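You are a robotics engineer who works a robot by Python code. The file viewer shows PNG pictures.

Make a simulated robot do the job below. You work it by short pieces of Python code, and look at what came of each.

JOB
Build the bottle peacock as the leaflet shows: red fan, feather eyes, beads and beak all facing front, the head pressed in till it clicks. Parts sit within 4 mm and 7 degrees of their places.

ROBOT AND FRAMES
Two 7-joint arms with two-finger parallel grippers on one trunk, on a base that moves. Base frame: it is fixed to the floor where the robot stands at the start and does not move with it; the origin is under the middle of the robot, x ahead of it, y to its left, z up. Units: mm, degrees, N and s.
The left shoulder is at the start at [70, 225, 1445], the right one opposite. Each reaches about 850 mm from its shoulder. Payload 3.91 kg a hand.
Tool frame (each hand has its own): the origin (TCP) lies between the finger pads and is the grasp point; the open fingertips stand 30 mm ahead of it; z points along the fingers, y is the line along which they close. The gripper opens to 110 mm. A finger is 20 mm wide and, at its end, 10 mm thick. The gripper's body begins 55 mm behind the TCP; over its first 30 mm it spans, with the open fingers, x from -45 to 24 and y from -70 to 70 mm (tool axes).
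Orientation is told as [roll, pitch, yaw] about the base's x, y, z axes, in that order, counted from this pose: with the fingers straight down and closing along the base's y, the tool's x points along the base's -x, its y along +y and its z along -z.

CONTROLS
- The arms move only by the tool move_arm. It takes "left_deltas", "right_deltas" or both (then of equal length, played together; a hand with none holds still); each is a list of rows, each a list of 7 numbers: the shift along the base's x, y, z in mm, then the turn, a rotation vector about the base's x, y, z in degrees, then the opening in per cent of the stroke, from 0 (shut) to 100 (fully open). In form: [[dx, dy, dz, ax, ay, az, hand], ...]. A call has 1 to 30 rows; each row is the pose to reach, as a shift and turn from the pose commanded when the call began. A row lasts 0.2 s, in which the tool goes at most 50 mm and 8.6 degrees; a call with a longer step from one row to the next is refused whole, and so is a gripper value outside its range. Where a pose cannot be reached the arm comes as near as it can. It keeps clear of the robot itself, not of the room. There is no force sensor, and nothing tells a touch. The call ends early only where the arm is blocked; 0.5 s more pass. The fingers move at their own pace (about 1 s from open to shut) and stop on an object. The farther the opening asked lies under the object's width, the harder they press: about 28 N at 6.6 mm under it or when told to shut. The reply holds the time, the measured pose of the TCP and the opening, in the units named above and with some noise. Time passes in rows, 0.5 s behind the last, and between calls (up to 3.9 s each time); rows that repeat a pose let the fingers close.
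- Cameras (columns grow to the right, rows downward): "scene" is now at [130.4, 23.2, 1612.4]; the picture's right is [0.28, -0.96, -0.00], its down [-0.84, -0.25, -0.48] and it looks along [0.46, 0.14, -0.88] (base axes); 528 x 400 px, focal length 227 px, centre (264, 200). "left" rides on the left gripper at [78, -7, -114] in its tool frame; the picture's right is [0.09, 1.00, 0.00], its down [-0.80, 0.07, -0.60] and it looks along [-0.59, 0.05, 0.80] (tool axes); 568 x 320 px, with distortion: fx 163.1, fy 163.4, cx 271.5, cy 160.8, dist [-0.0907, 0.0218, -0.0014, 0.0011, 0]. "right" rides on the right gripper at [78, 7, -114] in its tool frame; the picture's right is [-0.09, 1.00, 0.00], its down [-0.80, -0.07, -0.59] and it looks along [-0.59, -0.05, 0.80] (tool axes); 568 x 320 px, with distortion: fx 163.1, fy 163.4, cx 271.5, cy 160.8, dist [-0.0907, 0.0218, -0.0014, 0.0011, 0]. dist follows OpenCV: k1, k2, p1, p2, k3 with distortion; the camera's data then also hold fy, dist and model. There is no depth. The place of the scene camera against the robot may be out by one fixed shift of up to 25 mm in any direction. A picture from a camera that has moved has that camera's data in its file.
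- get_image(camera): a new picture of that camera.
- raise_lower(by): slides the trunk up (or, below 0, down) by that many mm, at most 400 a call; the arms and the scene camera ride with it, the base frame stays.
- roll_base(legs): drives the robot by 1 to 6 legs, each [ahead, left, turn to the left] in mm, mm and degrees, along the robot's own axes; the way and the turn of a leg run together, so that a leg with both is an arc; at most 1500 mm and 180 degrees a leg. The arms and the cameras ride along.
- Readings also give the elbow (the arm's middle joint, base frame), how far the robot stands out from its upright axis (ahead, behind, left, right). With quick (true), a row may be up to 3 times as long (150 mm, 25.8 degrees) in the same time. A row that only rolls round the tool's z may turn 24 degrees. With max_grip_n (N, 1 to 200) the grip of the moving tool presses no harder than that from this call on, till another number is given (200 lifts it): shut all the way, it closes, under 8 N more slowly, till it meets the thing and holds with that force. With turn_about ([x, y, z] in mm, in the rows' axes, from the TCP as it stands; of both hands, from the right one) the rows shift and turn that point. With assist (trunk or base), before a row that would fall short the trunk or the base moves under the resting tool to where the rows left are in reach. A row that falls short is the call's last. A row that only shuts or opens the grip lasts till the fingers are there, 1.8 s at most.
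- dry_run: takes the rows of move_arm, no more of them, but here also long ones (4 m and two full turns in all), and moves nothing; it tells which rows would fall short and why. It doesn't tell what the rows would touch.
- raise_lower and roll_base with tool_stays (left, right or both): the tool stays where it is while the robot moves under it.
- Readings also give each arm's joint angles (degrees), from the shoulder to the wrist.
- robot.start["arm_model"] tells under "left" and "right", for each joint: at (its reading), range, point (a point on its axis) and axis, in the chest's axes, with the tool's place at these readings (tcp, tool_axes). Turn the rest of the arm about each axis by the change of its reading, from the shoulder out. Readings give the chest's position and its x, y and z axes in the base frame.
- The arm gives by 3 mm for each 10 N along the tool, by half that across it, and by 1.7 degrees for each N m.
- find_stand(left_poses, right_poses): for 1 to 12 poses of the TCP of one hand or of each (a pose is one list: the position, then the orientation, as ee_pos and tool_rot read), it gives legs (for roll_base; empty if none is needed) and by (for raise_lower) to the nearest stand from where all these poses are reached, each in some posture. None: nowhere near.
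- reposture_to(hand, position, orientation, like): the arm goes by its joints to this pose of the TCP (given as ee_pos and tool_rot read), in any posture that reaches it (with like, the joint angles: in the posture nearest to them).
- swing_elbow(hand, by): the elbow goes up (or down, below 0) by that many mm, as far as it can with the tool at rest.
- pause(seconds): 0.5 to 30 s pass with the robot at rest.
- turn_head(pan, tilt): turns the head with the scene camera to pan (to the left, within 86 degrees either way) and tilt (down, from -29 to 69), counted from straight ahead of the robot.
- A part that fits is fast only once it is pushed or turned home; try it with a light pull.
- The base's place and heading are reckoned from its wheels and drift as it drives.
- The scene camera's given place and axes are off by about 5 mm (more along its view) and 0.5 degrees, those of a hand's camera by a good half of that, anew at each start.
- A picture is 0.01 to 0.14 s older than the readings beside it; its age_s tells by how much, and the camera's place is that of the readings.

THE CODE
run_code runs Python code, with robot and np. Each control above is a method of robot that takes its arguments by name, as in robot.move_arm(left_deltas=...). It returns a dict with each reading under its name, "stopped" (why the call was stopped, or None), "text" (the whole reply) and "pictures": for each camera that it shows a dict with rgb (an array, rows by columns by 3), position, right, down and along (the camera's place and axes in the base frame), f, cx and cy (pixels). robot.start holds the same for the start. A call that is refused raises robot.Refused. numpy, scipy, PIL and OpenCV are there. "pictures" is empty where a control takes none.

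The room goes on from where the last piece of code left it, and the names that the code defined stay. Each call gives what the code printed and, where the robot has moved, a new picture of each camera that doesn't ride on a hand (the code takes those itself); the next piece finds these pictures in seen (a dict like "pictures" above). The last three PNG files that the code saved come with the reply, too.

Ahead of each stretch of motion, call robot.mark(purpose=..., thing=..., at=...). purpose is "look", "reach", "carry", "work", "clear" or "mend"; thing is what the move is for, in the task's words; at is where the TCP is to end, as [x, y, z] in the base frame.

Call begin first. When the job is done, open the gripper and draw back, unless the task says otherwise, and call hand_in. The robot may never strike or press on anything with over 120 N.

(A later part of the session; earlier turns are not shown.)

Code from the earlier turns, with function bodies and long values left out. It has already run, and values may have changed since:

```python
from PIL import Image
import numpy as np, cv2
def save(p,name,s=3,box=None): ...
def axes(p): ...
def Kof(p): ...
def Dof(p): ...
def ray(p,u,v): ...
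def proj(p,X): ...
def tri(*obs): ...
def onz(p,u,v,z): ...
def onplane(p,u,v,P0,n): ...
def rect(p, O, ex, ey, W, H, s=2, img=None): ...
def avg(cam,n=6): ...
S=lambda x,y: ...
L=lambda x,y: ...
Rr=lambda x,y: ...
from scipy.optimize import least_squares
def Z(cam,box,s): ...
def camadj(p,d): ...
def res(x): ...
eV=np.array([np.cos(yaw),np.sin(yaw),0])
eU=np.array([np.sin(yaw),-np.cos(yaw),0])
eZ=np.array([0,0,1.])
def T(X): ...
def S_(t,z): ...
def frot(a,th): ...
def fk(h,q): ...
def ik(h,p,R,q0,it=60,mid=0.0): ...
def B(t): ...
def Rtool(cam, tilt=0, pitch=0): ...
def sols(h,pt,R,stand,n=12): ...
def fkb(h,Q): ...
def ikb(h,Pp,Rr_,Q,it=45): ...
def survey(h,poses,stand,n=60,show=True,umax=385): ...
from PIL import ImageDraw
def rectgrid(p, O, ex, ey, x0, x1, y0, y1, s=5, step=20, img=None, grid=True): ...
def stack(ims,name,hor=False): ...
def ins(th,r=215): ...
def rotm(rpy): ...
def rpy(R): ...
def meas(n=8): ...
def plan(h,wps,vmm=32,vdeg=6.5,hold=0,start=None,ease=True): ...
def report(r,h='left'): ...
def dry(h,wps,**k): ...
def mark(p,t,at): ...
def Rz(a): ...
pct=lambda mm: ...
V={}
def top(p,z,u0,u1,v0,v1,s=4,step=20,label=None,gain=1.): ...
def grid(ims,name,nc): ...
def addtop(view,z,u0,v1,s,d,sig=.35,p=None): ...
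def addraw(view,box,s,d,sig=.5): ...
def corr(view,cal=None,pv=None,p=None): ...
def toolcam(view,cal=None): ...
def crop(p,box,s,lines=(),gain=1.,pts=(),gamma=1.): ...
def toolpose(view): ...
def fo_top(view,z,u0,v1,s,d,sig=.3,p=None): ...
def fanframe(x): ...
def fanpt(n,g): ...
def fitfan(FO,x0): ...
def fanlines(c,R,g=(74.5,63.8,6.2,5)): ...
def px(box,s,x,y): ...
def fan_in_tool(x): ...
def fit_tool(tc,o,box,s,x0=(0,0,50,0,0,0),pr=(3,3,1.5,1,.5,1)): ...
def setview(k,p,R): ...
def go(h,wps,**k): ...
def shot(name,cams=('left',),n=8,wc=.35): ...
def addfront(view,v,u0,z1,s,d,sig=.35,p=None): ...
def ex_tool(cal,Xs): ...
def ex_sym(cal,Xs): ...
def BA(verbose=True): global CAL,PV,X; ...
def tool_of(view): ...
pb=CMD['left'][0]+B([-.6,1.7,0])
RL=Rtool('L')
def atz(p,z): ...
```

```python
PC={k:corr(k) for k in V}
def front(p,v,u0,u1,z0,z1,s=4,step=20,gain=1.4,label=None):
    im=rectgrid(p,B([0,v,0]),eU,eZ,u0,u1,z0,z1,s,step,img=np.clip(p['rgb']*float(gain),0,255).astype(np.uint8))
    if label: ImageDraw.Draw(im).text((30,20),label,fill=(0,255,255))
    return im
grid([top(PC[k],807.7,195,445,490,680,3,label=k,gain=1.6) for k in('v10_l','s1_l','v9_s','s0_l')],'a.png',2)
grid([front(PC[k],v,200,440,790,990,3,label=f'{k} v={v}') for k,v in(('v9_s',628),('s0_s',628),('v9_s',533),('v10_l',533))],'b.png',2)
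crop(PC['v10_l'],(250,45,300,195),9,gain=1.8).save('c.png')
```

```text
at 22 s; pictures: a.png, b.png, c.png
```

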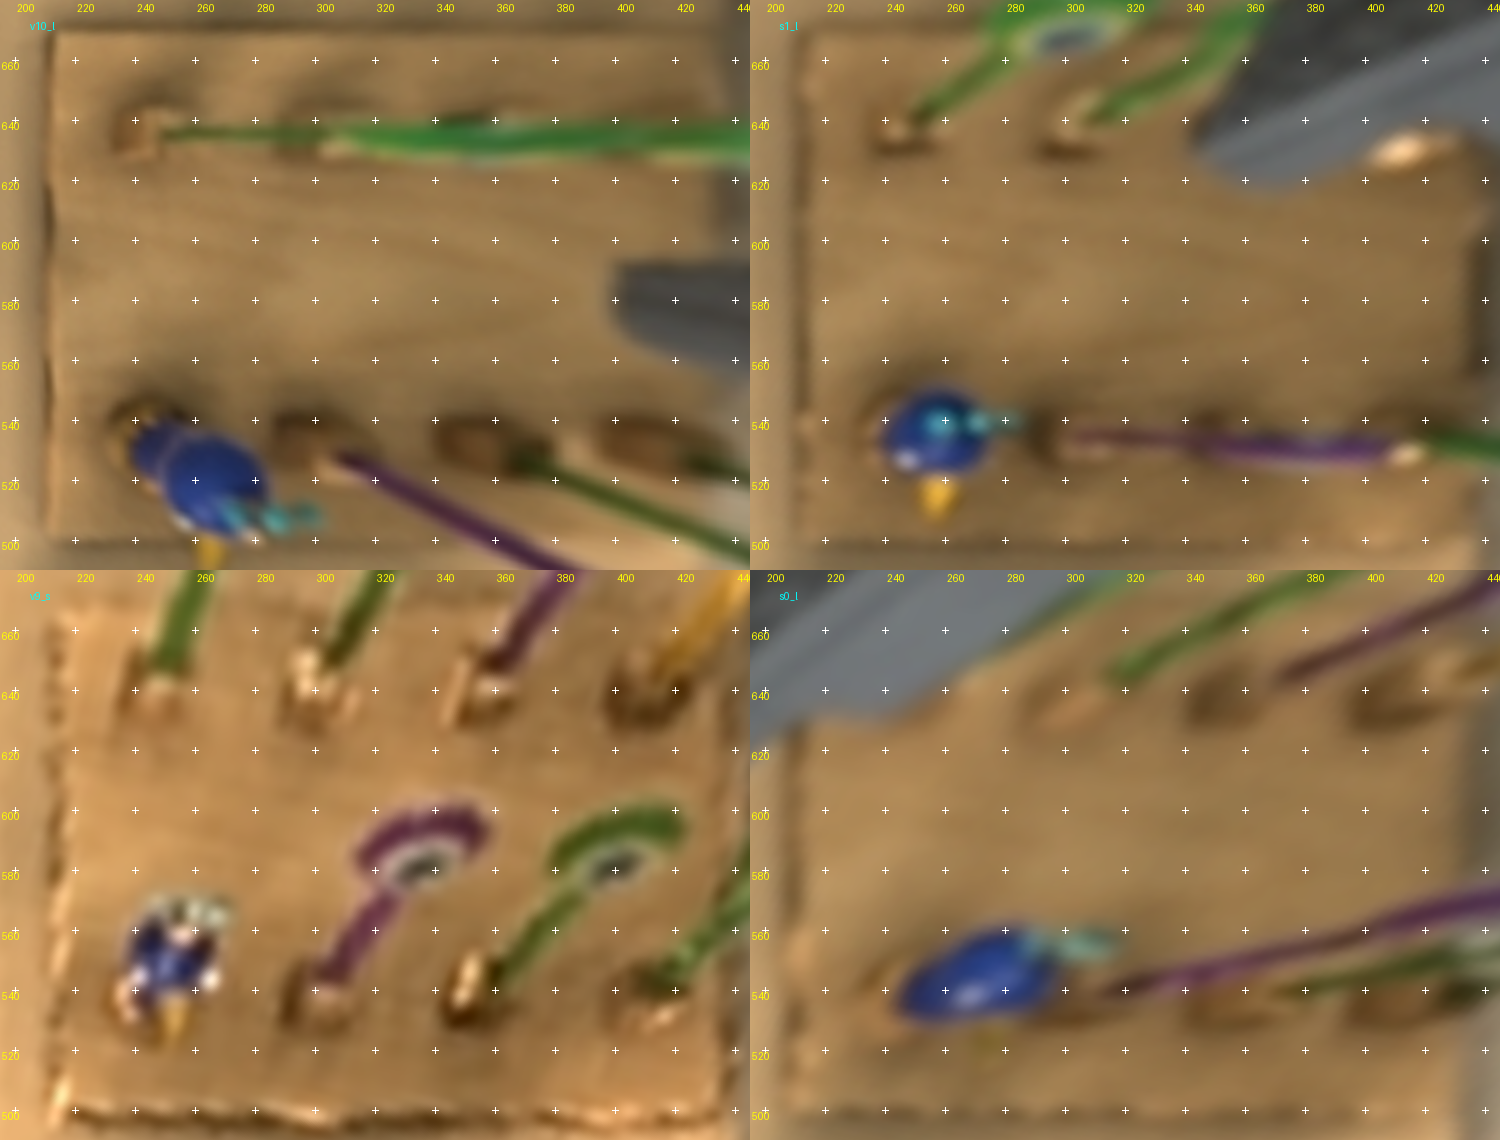

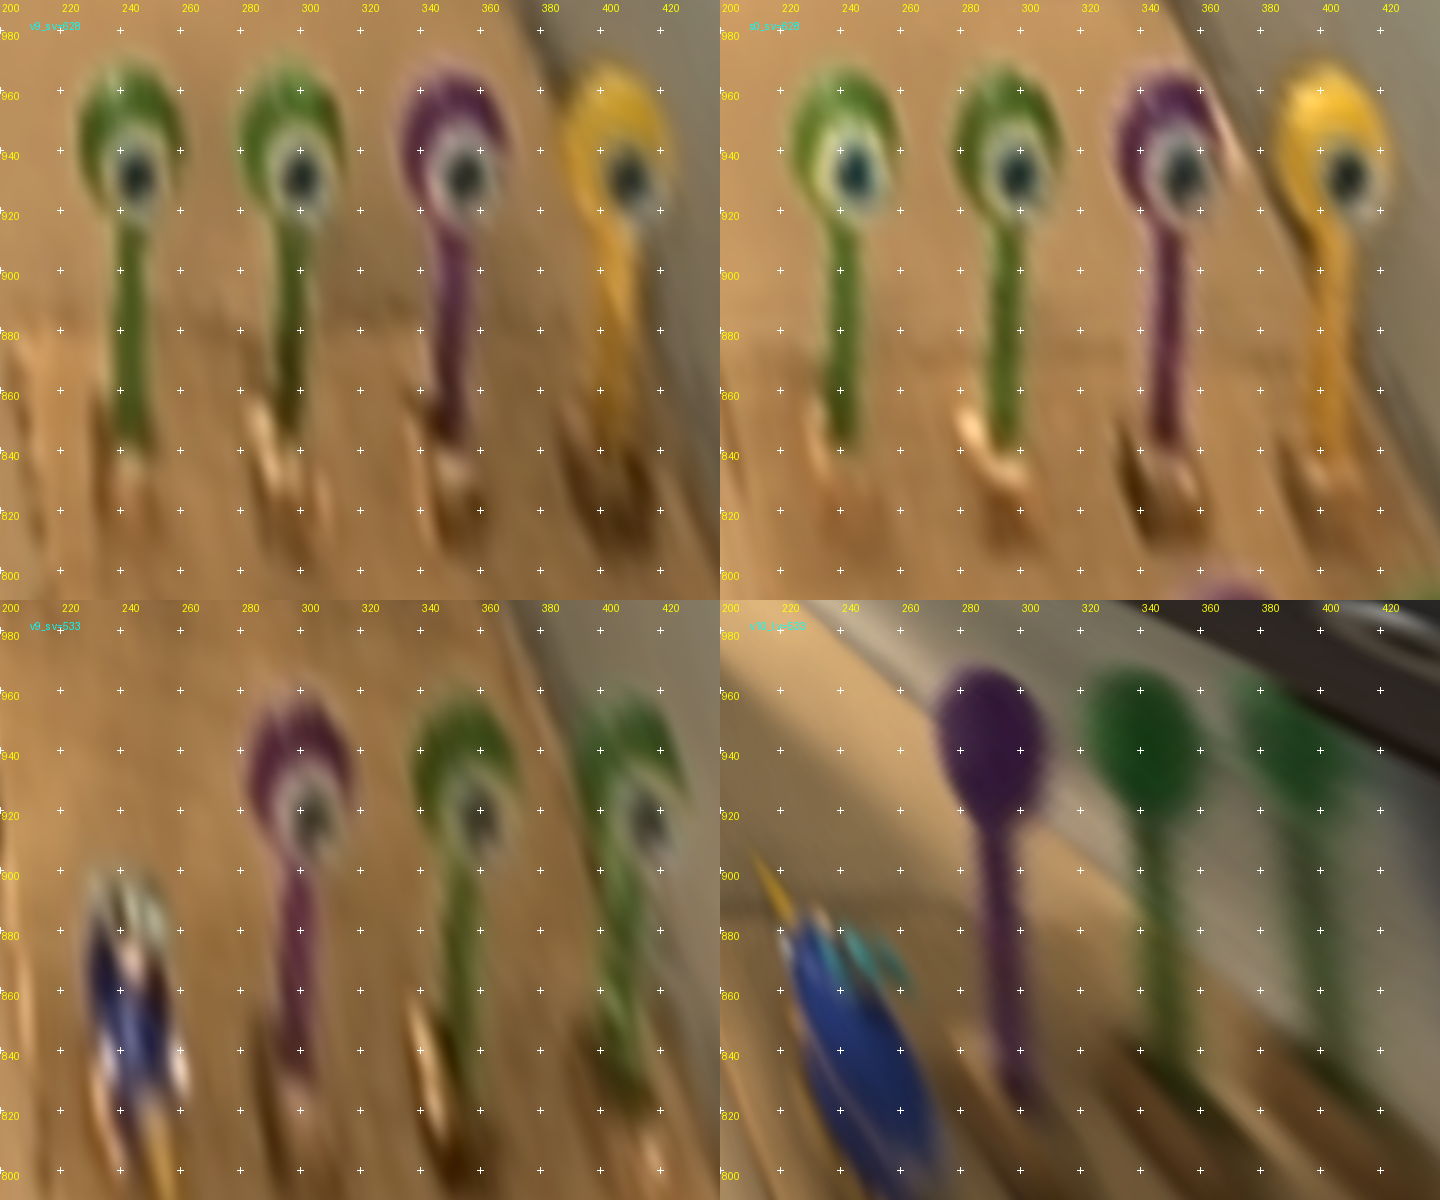

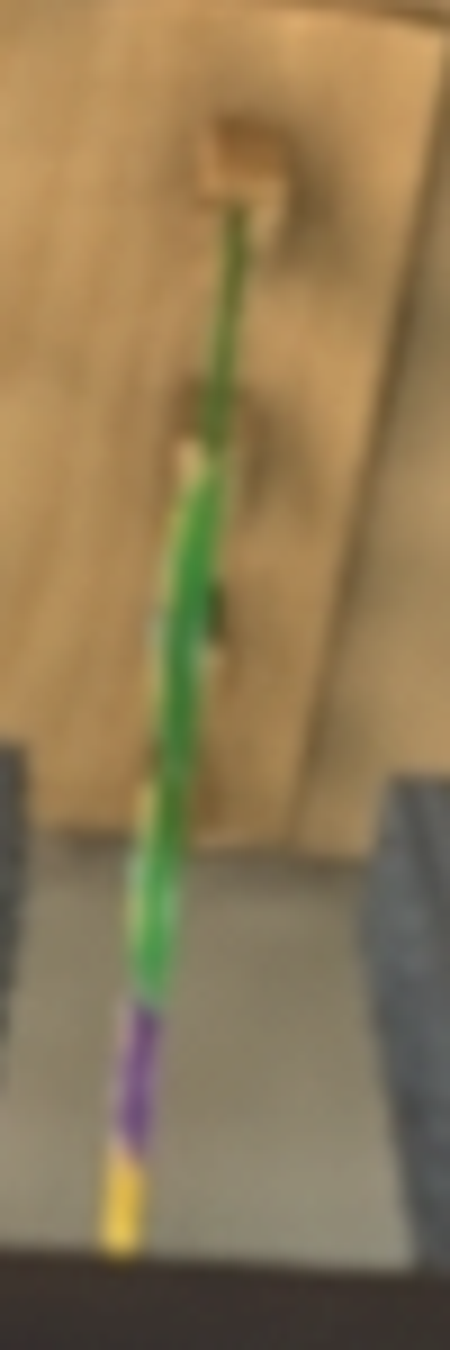

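```python
Rg=Rtool('L',-20);pg=B([242,635.3,939])
r=go('left',[(pg,Rg,pct(26),20)]);shot('v11',('left','scene'))
def feather_lines(p,R,L=131,col=(0,255,255)):
    # p paddle centre, R columns (right, back, up)
    t=np.linspace(0,2*np.pi,30)
    return [([p+R@np.array([17.5*np.cos(a),0,25.5*np.sin(a)]) for a in t],col),([p+R@np.array(x) for x in([-4,-1.5,-25],[-4,-1.5,-L],[-4,1.5,-L],[-4,1.5,-25])],col),([p+R@np.array(x) for x in([-4,-1.5,-L],[4,-1.5,-L],[4,1.5,-L],[-4,1.5,-L])],col)]
TB=np.array([eU,eV,eZ]).T
stack([crop(corr('v11_l'),(235,10,315,200),7,[],1.8),crop(corr('v11_l'),(235,10,315,200),7,feather_lines(pg,TB),1.8)],'a.png',True)
top(corr('v11_l'),807.7,200,300,600,680,8,10,gain=1.8).save('b.png')
```

```text
left stopped None uvz [244.24 634.93 940.5 ] err [ 2.24 -0.37  1.5 ] rot err [ 0.09 -0.    0.03] gap 26.8 
  q [64.7, 24.9, -98.4, 60.7, -43.9, -1.7, 61.9] elbow [ -81.56  523.75 1325.1 ] chest z 1447.3 t 23.8
  cam-derived err [0.73 0.67 1.91] [ 0.16 -0.12  0.03]
at 24 s; pictures: scene, a.png, b.png
```

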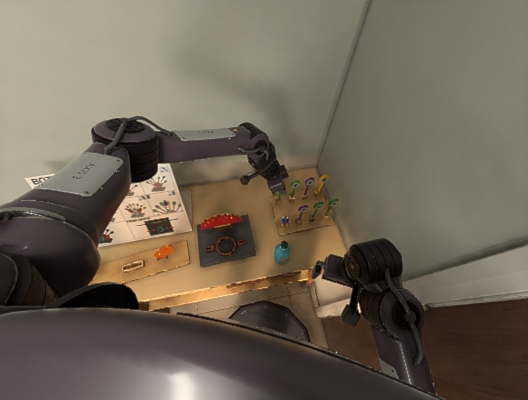

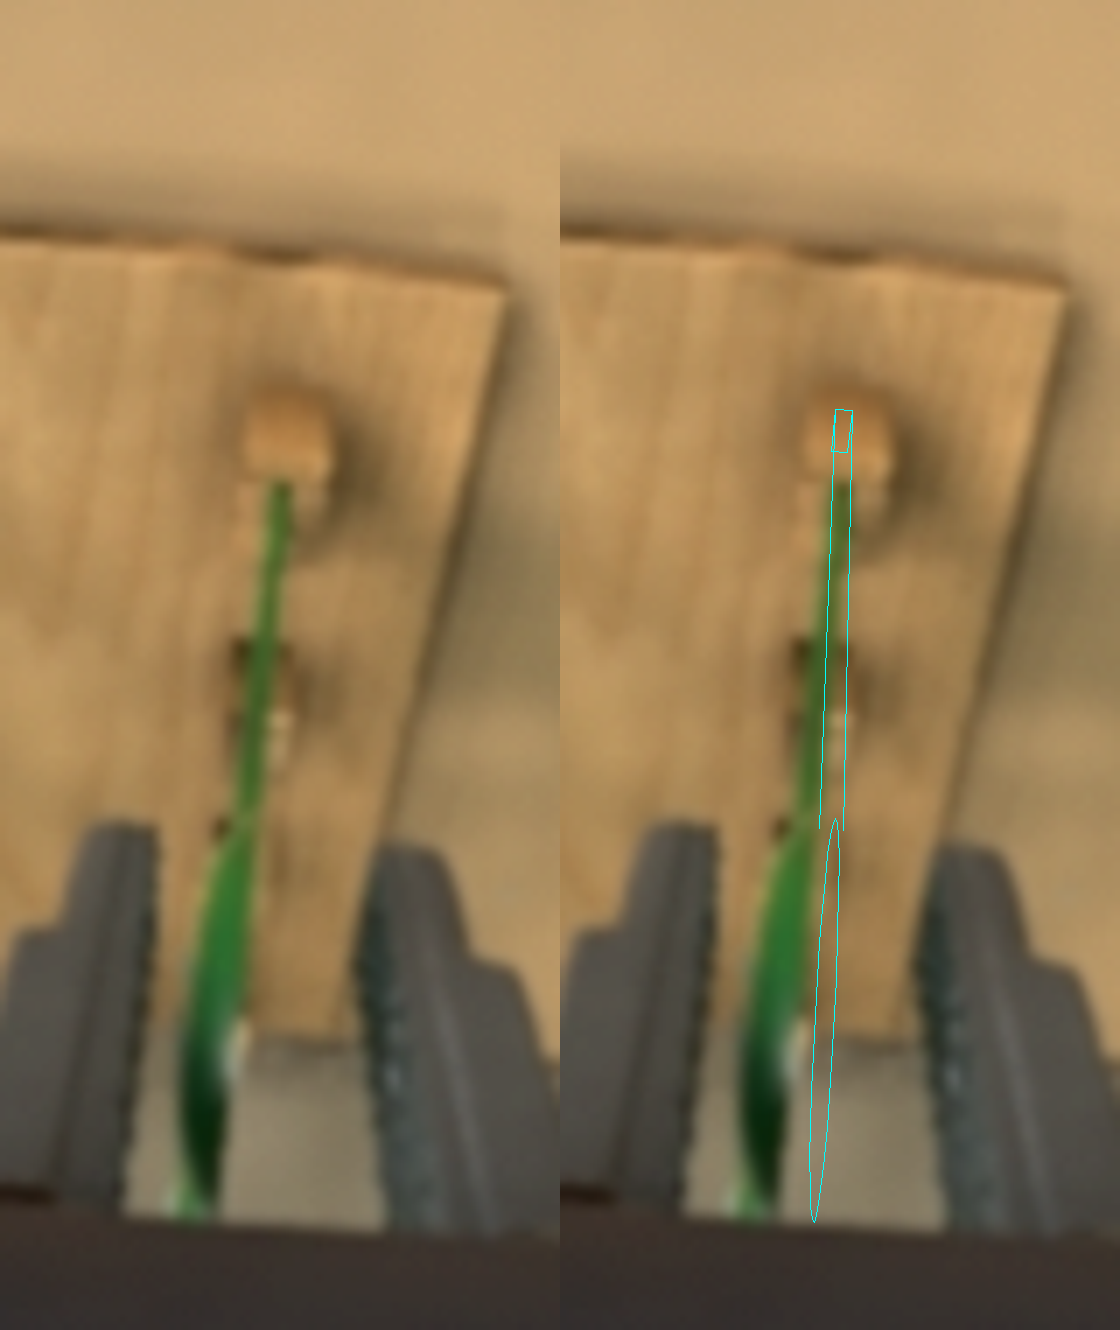

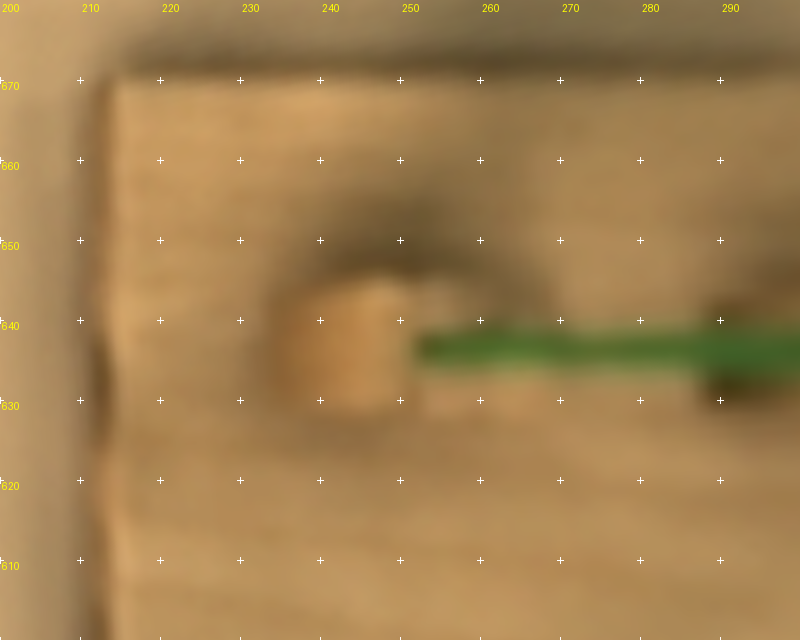

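```python
r=go('left',[(pg,Rg,0)]);shot('v12',('left','scene'))
stack([crop(corr('v12_l'),(235,10,315,200),7,[],1.8),crop(corr('v12_l'),(235,10,315,200),7,feather_lines(pg,TB),1.8)],'a.png',True)
front(corr('v12_s'),635,200,330,790,1000,5).save('b.png')
```

```text
left stopped None uvz [243.85 635.03 940.6 ] err [ 1.85 -0.27  1.6 ] rot err [-0.19 -0.2  -0.17] gap 5.8 
  q [64.7, 24.9, -98.3, 60.6, -44.0, -1.4, 61.8] elbow [ -81.56  523.75 1325.1 ] chest z 1447.3 t 25.1
  cam-derived err [1.42 0.99 2.17] [ 0.01 -0.21  0.01]
at 25 s; pictures: scene, a.png, b.png
```

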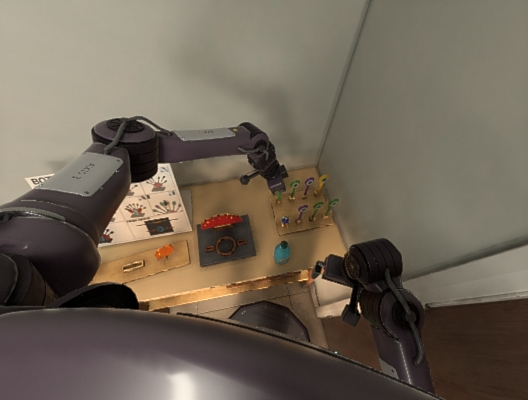

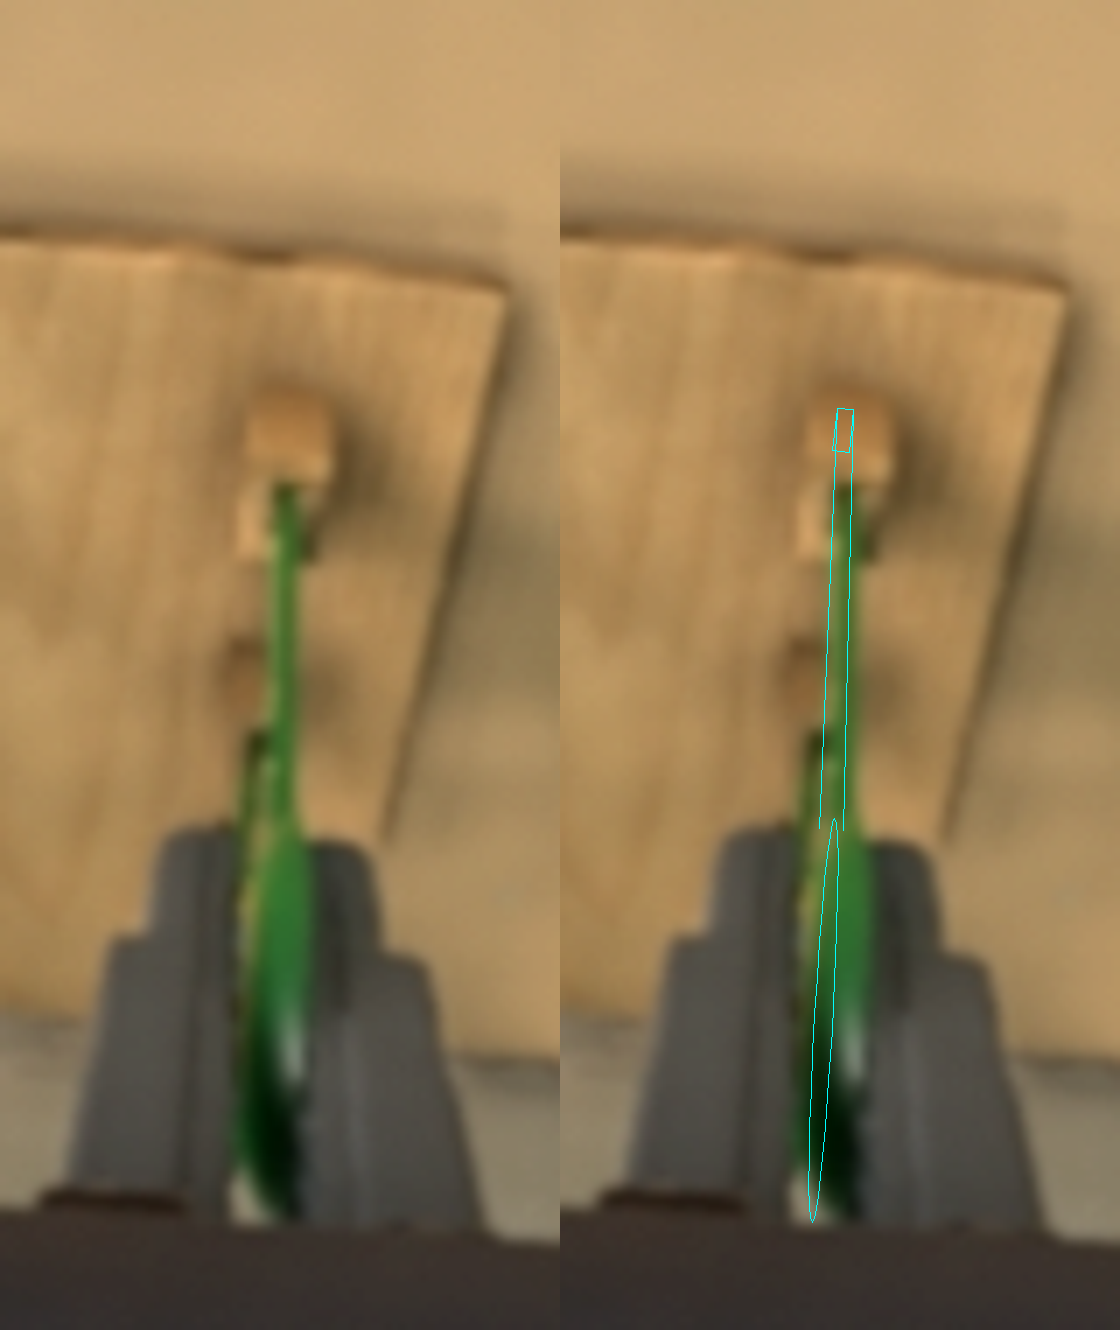

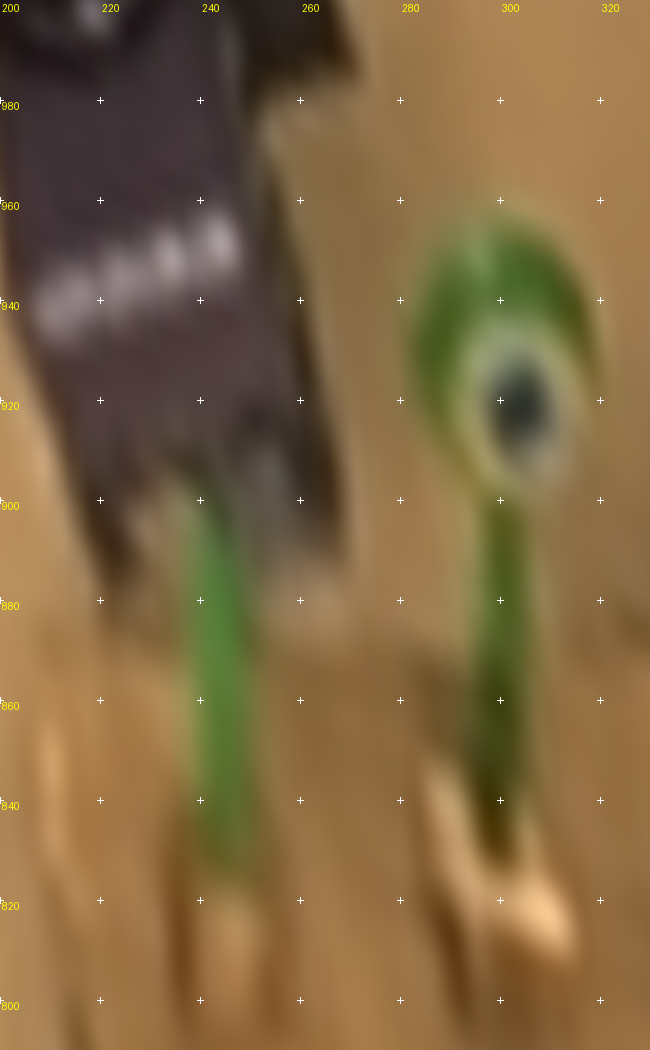

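```python
FC=np.array([12.2,572.2,854.0]);RH=74.7
def rad(th): return np.sin(np.radians(th))*eU+np.cos(np.radians(th))*eZ
def tang(th): return np.cos(np.radians(th))*eU-np.sin(np.radians(th))*eZ
def by_tip(tip,th,al,tt,g=0,sp=32,pitch=0):
    R=frot(tang(th),np.radians(pitch))@Rtool('L',al+th);return (np.asarray(tip)-R@tt,R,g,sp)
p12,R12=V['v12_l']['tool'];AL=-20
TT=Rg.T@(B([242.5,635.8,807.7])-p12);print(TT)
w0=[(pg+[0,0,34],Rg,0,12)]
w=[by_tip(B([190,615,905]),-8,AL,TT),by_tip(B([70,580,962]),-28,AL,TT),by_tip(B([-35,572.2,950]),-50,AL,TT),by_tip(B(FC)+100*rad(-60),-60,AL,TT)]
for x in w: print(T(x[0]))
dry('left',w0+w+[by_tip(B(FC)+40*rad(-60),-60,AL,TT)])
```

```text
[ 45.89   0.49 124.22]
[ 172.2   614.51 1036.22]
[   8.39  579.51 1079.22]
[-136.03  571.71 1035.61]
[-188.77  571.71  970.76]
22 rows: every row is in reach
at 25 s; pictures: scene
```

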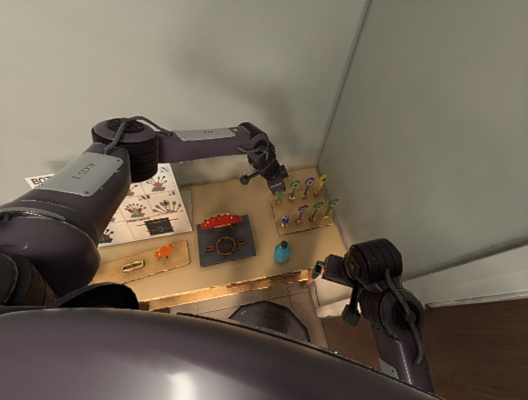

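```python
mark('carry','green feather',by_tip(B(FC)+45*rad(-60),-60,AL,TT)[0])
r=go('left',w0+w);shot('v13',('left','right','scene'))
def fan_world(): return fanlines(B(FC),TB,(RH,63.8,6.2,6))
def stem_lines(p,R,tt,al,col=(255,0,255)):
    ax=Rtool('L',al).T@eZ;wd=Rtool('L',al).T@eU;y=np.array([0,1.,0])
    f=lambda a,b,c:p+R@(tt+a*wd+b*y+c*ax)
    return [([f(-4,-1.5,100),f(-4,-1.5,0),f(-4,1.5,0),f(-4,1.5,100)],col),([f(-4,-1.5,0),f(4,-1.5,0),f(4,-1.5,100)],col)]
p,R=V['v13_l']['tool'];L_=fan_world()+stem_lines(p,R,TT,AL)
stack([crop(corr('v13_l'),(245,30,315,170),9,[],1.8),crop(corr('v13_l'),(245,30,315,170),9,L_,1.8)],'a.png',True)
stack([crop(corr('v13_r'),(450,90,568,180),7,[],1.5),crop(corr('v13_r'),(450,90,568,180),7,L_,1.5)],'b.png')
```

```text
left stopped None uvz [-189.27  571.53  971.4 ] err [-0.5  -0.18  0.64] rot err [ 0.1  -0.2  -0.11] gap 5.8 
  q [-3.4, 52.0, -50.4, 35.4, 66.0, 92.1, 93.0] elbow [-302.74  366.08 1247.2 ] chest z 1444.4 t 30.5
  cam-derived err [1.05 0.89 1.39] [ 0.17 -0.15  0.17]
at 30 s; pictures: scene, a.png, b.png
```

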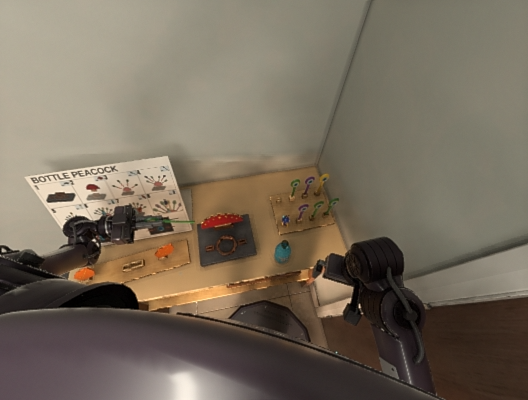

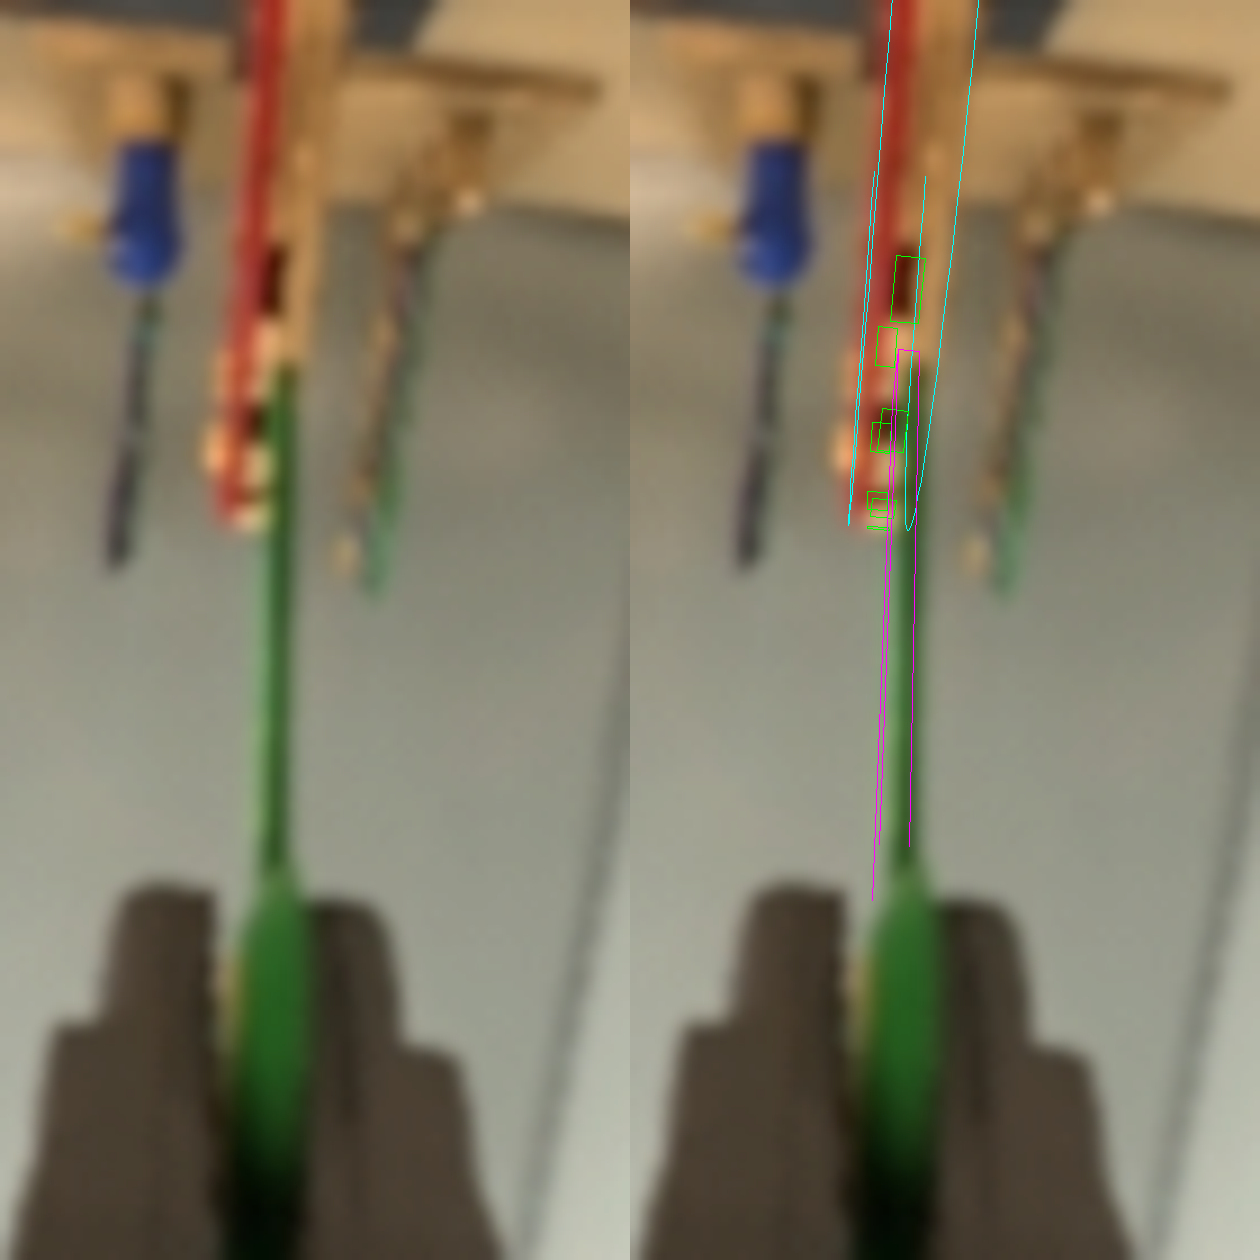

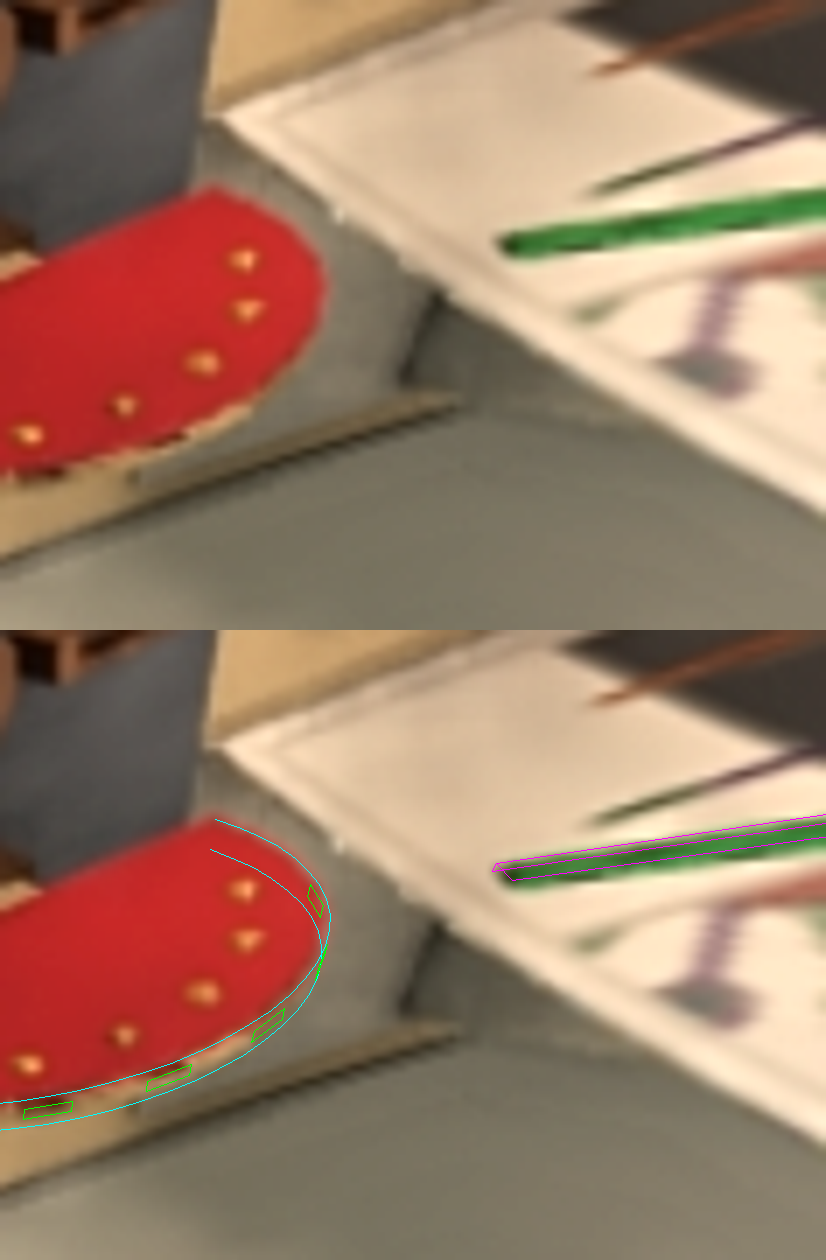

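```python
im=V['v13_l']['rgb'].astype(float)
Yof=lambda im:im@np.array([.299,.587,.114])
np.set_printoptions(linewidth=200)
print('Y');print(Yof(im)[54:82,267:285].round().astype(int))
print('row61',im[61,267:285].T.astype(int));print('row100',im[100,267:285].T.astype(int))
Image.fromarray(np.clip(V['v13_l']['rgb']*1.8,0,255).astype(np.uint8)).crop((260,45,295,95)).resize((700,1000),Image.NEAREST).save('a.png')
one=robot.get_image(camera='left')['pictures']['left']['rgb'];print('noise',np.std(one.astype(float)-im,axis=(0,1)))
```

```text
Y
[[66 67 68 69 66 57 48 56 70 74 75 78 77 70 60 57 55 53]
 [68 69 70 69 64 56 48 57 70 72 73 77 78 70 62 57 56 54]
 [69 69 70 67 60 52 47 53 60 64 68 75 78 71 63 59 57 55]
 [69 70 69 65 57 50 46 44 42 48 64 77 78 70 62 59 59 57]
 [69 69 69 65 57 51 45 37 27 39 63 78 79 70 63 59 59 56]
 [69 69 69 66 59 51 43 32 22 41 67 80 79 70 62 59 58 56]
 [68 69 69 66 61 52 43 29 26 48 72 81 78 69 61 59 58 56]
 [68 68 68 66 61 53 43 29 27 51 74 81 75 66 61 58 58 57]
 [67 67 67 64 59 52 42 27 27 52 75 80 72 64 60 59 59 57]
 [67 67 66 62 58 52 42 26 26 52 75 80 71 63 60 60 59 57]
 [67 67 65 61 57 53 46 37 36 55 75 80 72 64 61 61 60 58]
 [67 68 65 62 58 55 58 61 61 67 78 80 73 66 62 61 61 59]
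 [68 68 67 64 58 58 72 84 84 79 81 81 72 66 63 62 61 60]
 [69 69 68 65 59 61 79 94 95 86 83 80 73 67 65 64 62 62]
 [70 70 72 67 61 65 82 96 94 86 84 80 73 68 66 64 63 63]
 [70 74 78 74 64 66 81 92 88 79 77 77 74 69 68 66 64 65]
 [71 75 81 75 64 63 77 86 78 64 63 70 72 71 70 68 66 65]
 [70 75 80 72 60 63 75 81 69 50 51 64 70 71 70 68 67 65]
 [69 75 80 72 62 68 80 80 65 46 49 63 71 72 71 69 68 66]
 [69 75 81 72 62 70 80 76 62 46 51 65 72 73 71 69 68 67]
 [68 71 75 67 57 59 62 61 54 45 52 67 73 73 71 69 68 67]
 [67 68 68 61 51 43 39 42 47 43 51 66 73 73 70 68 68 68]
 [68 71 70 60 48 36 27 35 44 42 49 64 72 72 70 68 67 68]
 [72 80 78 64 49 36 29 36 45 41 49 64 70 71 69 67 66 66]
 [75 87 85 69 51 42 40 44 47 42 48 63 70 70 68 67 66 63]
 [77 92 89 71 57 59 63 62 53 42 48 62 69 69 68 66 64 61]
 [80 97 95 75 64 75 85 80 61 42 48 61 68 68 66 66 64 60]
 [78 93 90 71 64 79 91 85 63 43 47 61 67 68 66 66 64 59]]
row61 [[ 74  76  81  87  91  90  79  58  48  70  94 102  94  80  70  65  63  62]
 [ 68  67  65  59  49  38  28  17  20  46  69  77  72  64  60  58  58  57]
 [ 54  53  52  48  40  33  24  11   7  27  43  48  45  43  43  44  45  44]]
row100 [[82 81 82 81 80 78 74 61 41 39 58 74 80 80 80 80 78 78]
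 [81 81 82 82 82 84 85 78 59 54 67 77 80 80 80 79 78 78]
 [72 72 73 73 72 70 66 54 34 32 50 64 70 70 70 70 69 70]]
noise [2.72 2.6  2.38]
at 30 s; pictures: a.png
```

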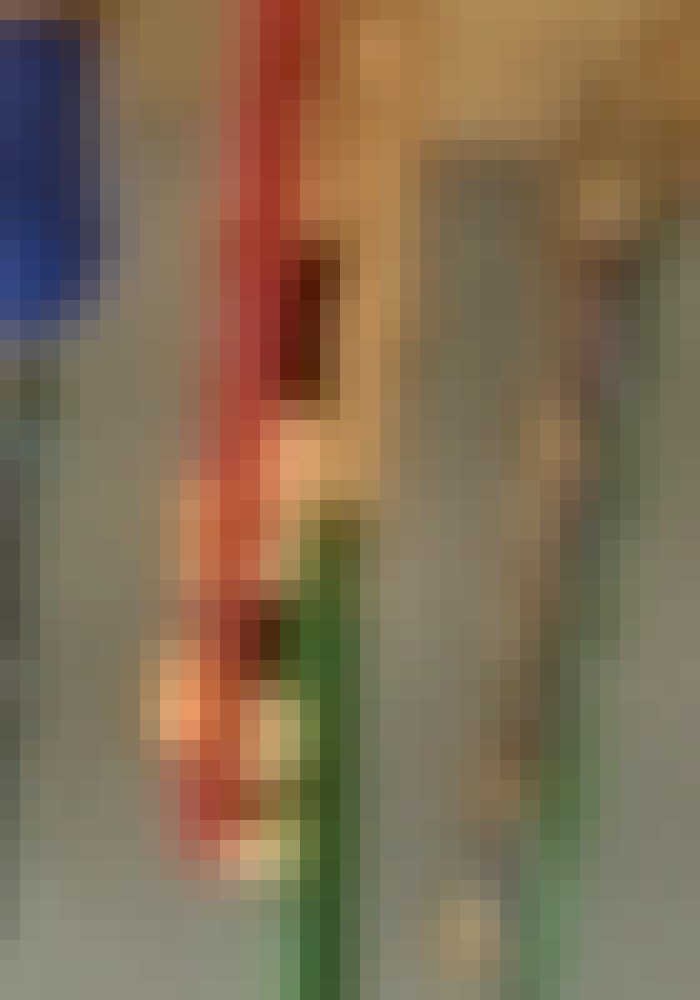

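```python
from scipy.ndimage import map_coordinates
from scipy.special import erf
def samp(img,uv): return map_coordinates(img,[uv[...,1],uv[...,0]],order=3,mode='nearest')
def barfit(y,s,c0=0,w0=2.5,sig=.75,wfree=.6):
    Phi=lambda t:.5*(1+erf(t/sig/2**.5))
    def f(x):
        a=Phi(s-(x[0]-x[1]/2));b=Phi(s-(x[0]+x[1]/2));return np.r_[(x[2]*(1-a)+x[3]*(a-b)+x[4]*b-y)/1.5,(x[1]-w0)/wfree]
    so=least_squares(f,[c0,w0,y[0],y.min(),y[-1]]);return so.x,np.sqrt(np.mean(so.fun**2))
def edgefit(y,s,sig=.75):
    f=lambda x:x[1]+(x[2]-x[1])*.5*(1+erf((s-x[0])/sig/2**.5))-y
    so=least_squares(f,[s[np.abs(np.gradient(y)).argmax()],y[0],y[-1]]);return so.x
def holept(th,FC_=None): return B(FC if FC_ is None else FC_)+RH*rad(th)
def meas_hole(view,th,off=(0,0)):
    p=corr(view);Y=Yof(V[view]['rgb'].astype(float));h=holept(th);c=proj(p,h)+off
    a=proj(p,h+5.2*tang(th))-proj(p,h-5.2*tang(th));La=np.linalg.norm(a);a/=La;b=proj(p,h+2*eV)-proj(p,h-2*eV);Lb=np.linalg.norm(b);b/=Lb
    for it in range(3):
        s=np.arange(-La/2-3,La/2+3.01,.5);y=np.mean([samp(Y,c+s[:,None]*a+k*b) for k in(-.4,0,.4)],0);xa,ra=barfit(y,s,0,La,wfree=1);c=c+xa[0]*a
        s=np.arange(-Lb/2-1.8,Lb/2+1.81,.25);ks=np.linspace(-1,1,5)*max(La/2-1.3,.3);y=np.mean([samp(Y,c+s[:,None]*b+k*a) for k in ks],0);xb,rb=barfit(y,s,0,Lb,wfree=.15);c=c+xb[0]*b
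    return c,(xa[1]/La*10.4,xb[1]/Lb*4,ra,rb)
def stem_geom(al):
    Rr_=Rtool('L',al);return Rr_.T@eZ,Rr_.T@eU,np.array([0,1.,0])
def meas_stem_left(view,tt,al,cs=range(8,100,8)):
    tc=toolcam(view);Y=Yof(V[view]['rgb'].astype(float));ax,wd,y_=stem_geom(al);out=[]
    for c_ in cs:
        P_=tt-4*wd+c_*ax;c=proj(tc,P_);a=proj(tc,P_+ax)-c;a/=np.linalg.norm(a);Lb=np.linalg.norm(proj(tc,P_+1.5*y_)-proj(tc,P_-1.5*y_));b=np.array([1.,0])
        for it in range(2):
            s=np.arange(-3.5,3.51,.25);y=np.mean([samp(Y,c+s[:,None]*b+k*a) for k in(-1.5,-.5,.5,1.5)],0);x,rr=barfit(y,s,s[y.argmin()] if it==0 else 0,Lb,wfree=.2);c=c+x[0]*b
        out.append([c_,*c,x[1]/Lb*3,x[2],x[3],x[4],rr,(c-proj(tc,P_))[0]/Lb*3])
    return np.array(out)
print(meas_hole('v13_l',-60,(-.8,-.9)))
print(meas_stem_left('v13_l',TT,AL))
for k in('v9_l',):
    for th in(-40,-20,0,20,40):
        c,q=meas_hole(k,th);print(k,th,c-proj(corr(k),holept(th)),np.array(q))
front(corr('v13_r'),572.5,-140,100,830,960,6,10,gain=1.3).save('a.png')
front(corr('v13_s'),572.5,-200,100,830,1000,5,10,gain=1.3).save('b.png')
```

```text
(array([274.75,  60.81]), (np.float64(11.30718504184395), np.float64(3.880560345194525), np.float64(1.0484133983262738), np.float64(0.6288386710145032)))
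[[  8.   276.36  71.68   2.75  80.47  44.48  71.82   0.53   1.12]
 [ 16.   276.44  75.     2.71  47.88  43.73  73.1    0.9    1.31]
 [ 24.   276.4   78.49   2.58  55.8   39.65  69.9    0.62   1.36]
 [ 32.   276.1   82.17   2.98  84.5   37.64  67.27   0.3    1.11]
 [ 40.   276.03  86.05   2.91  79.34  37.6   66.95   0.31   1.13]
 [ 48.   275.82  90.15   2.99  77.21  38.86  69.32   0.41   1.  ]
 [ 56.   275.81  94.49   2.88  79.11  39.44  73.96   0.39   1.09]
 [ 64.   275.7   99.08   2.69  80.93  42.37  77.87   0.46   1.09]
 [ 72.   275.64 103.94   2.65  82.39  45.3   80.11   0.5    1.14]
 [ 80.   275.52 109.11   2.61  83.07  45.03  81.41   0.55   1.14]
 [ 88.   275.34 114.61   2.64  84.61  42.35  82.04   0.58   1.09]
 [ 96.   275.25 120.46   2.63  86.43  40.96  82.13   0.64   1.13]]
v9_l -40 [ 0.5  -0.07] [10.28  3.45  3.65  1.05]
v9_l -20 [ 0.48 -1.  ] [10.62  3.43  1.65  1.27]
v9_l 0 [ 0.28 -1.16] [10.95  3.32  1.87  1.17]
v9_l 20 [ 0.29 -1.31] [10.77  3.43  1.24  0.92]
v9_l 40 [ 0.18 -1.28] [9.73 4.26 0.88 0.63]
at 30 s; pictures: a.png, b.png
```

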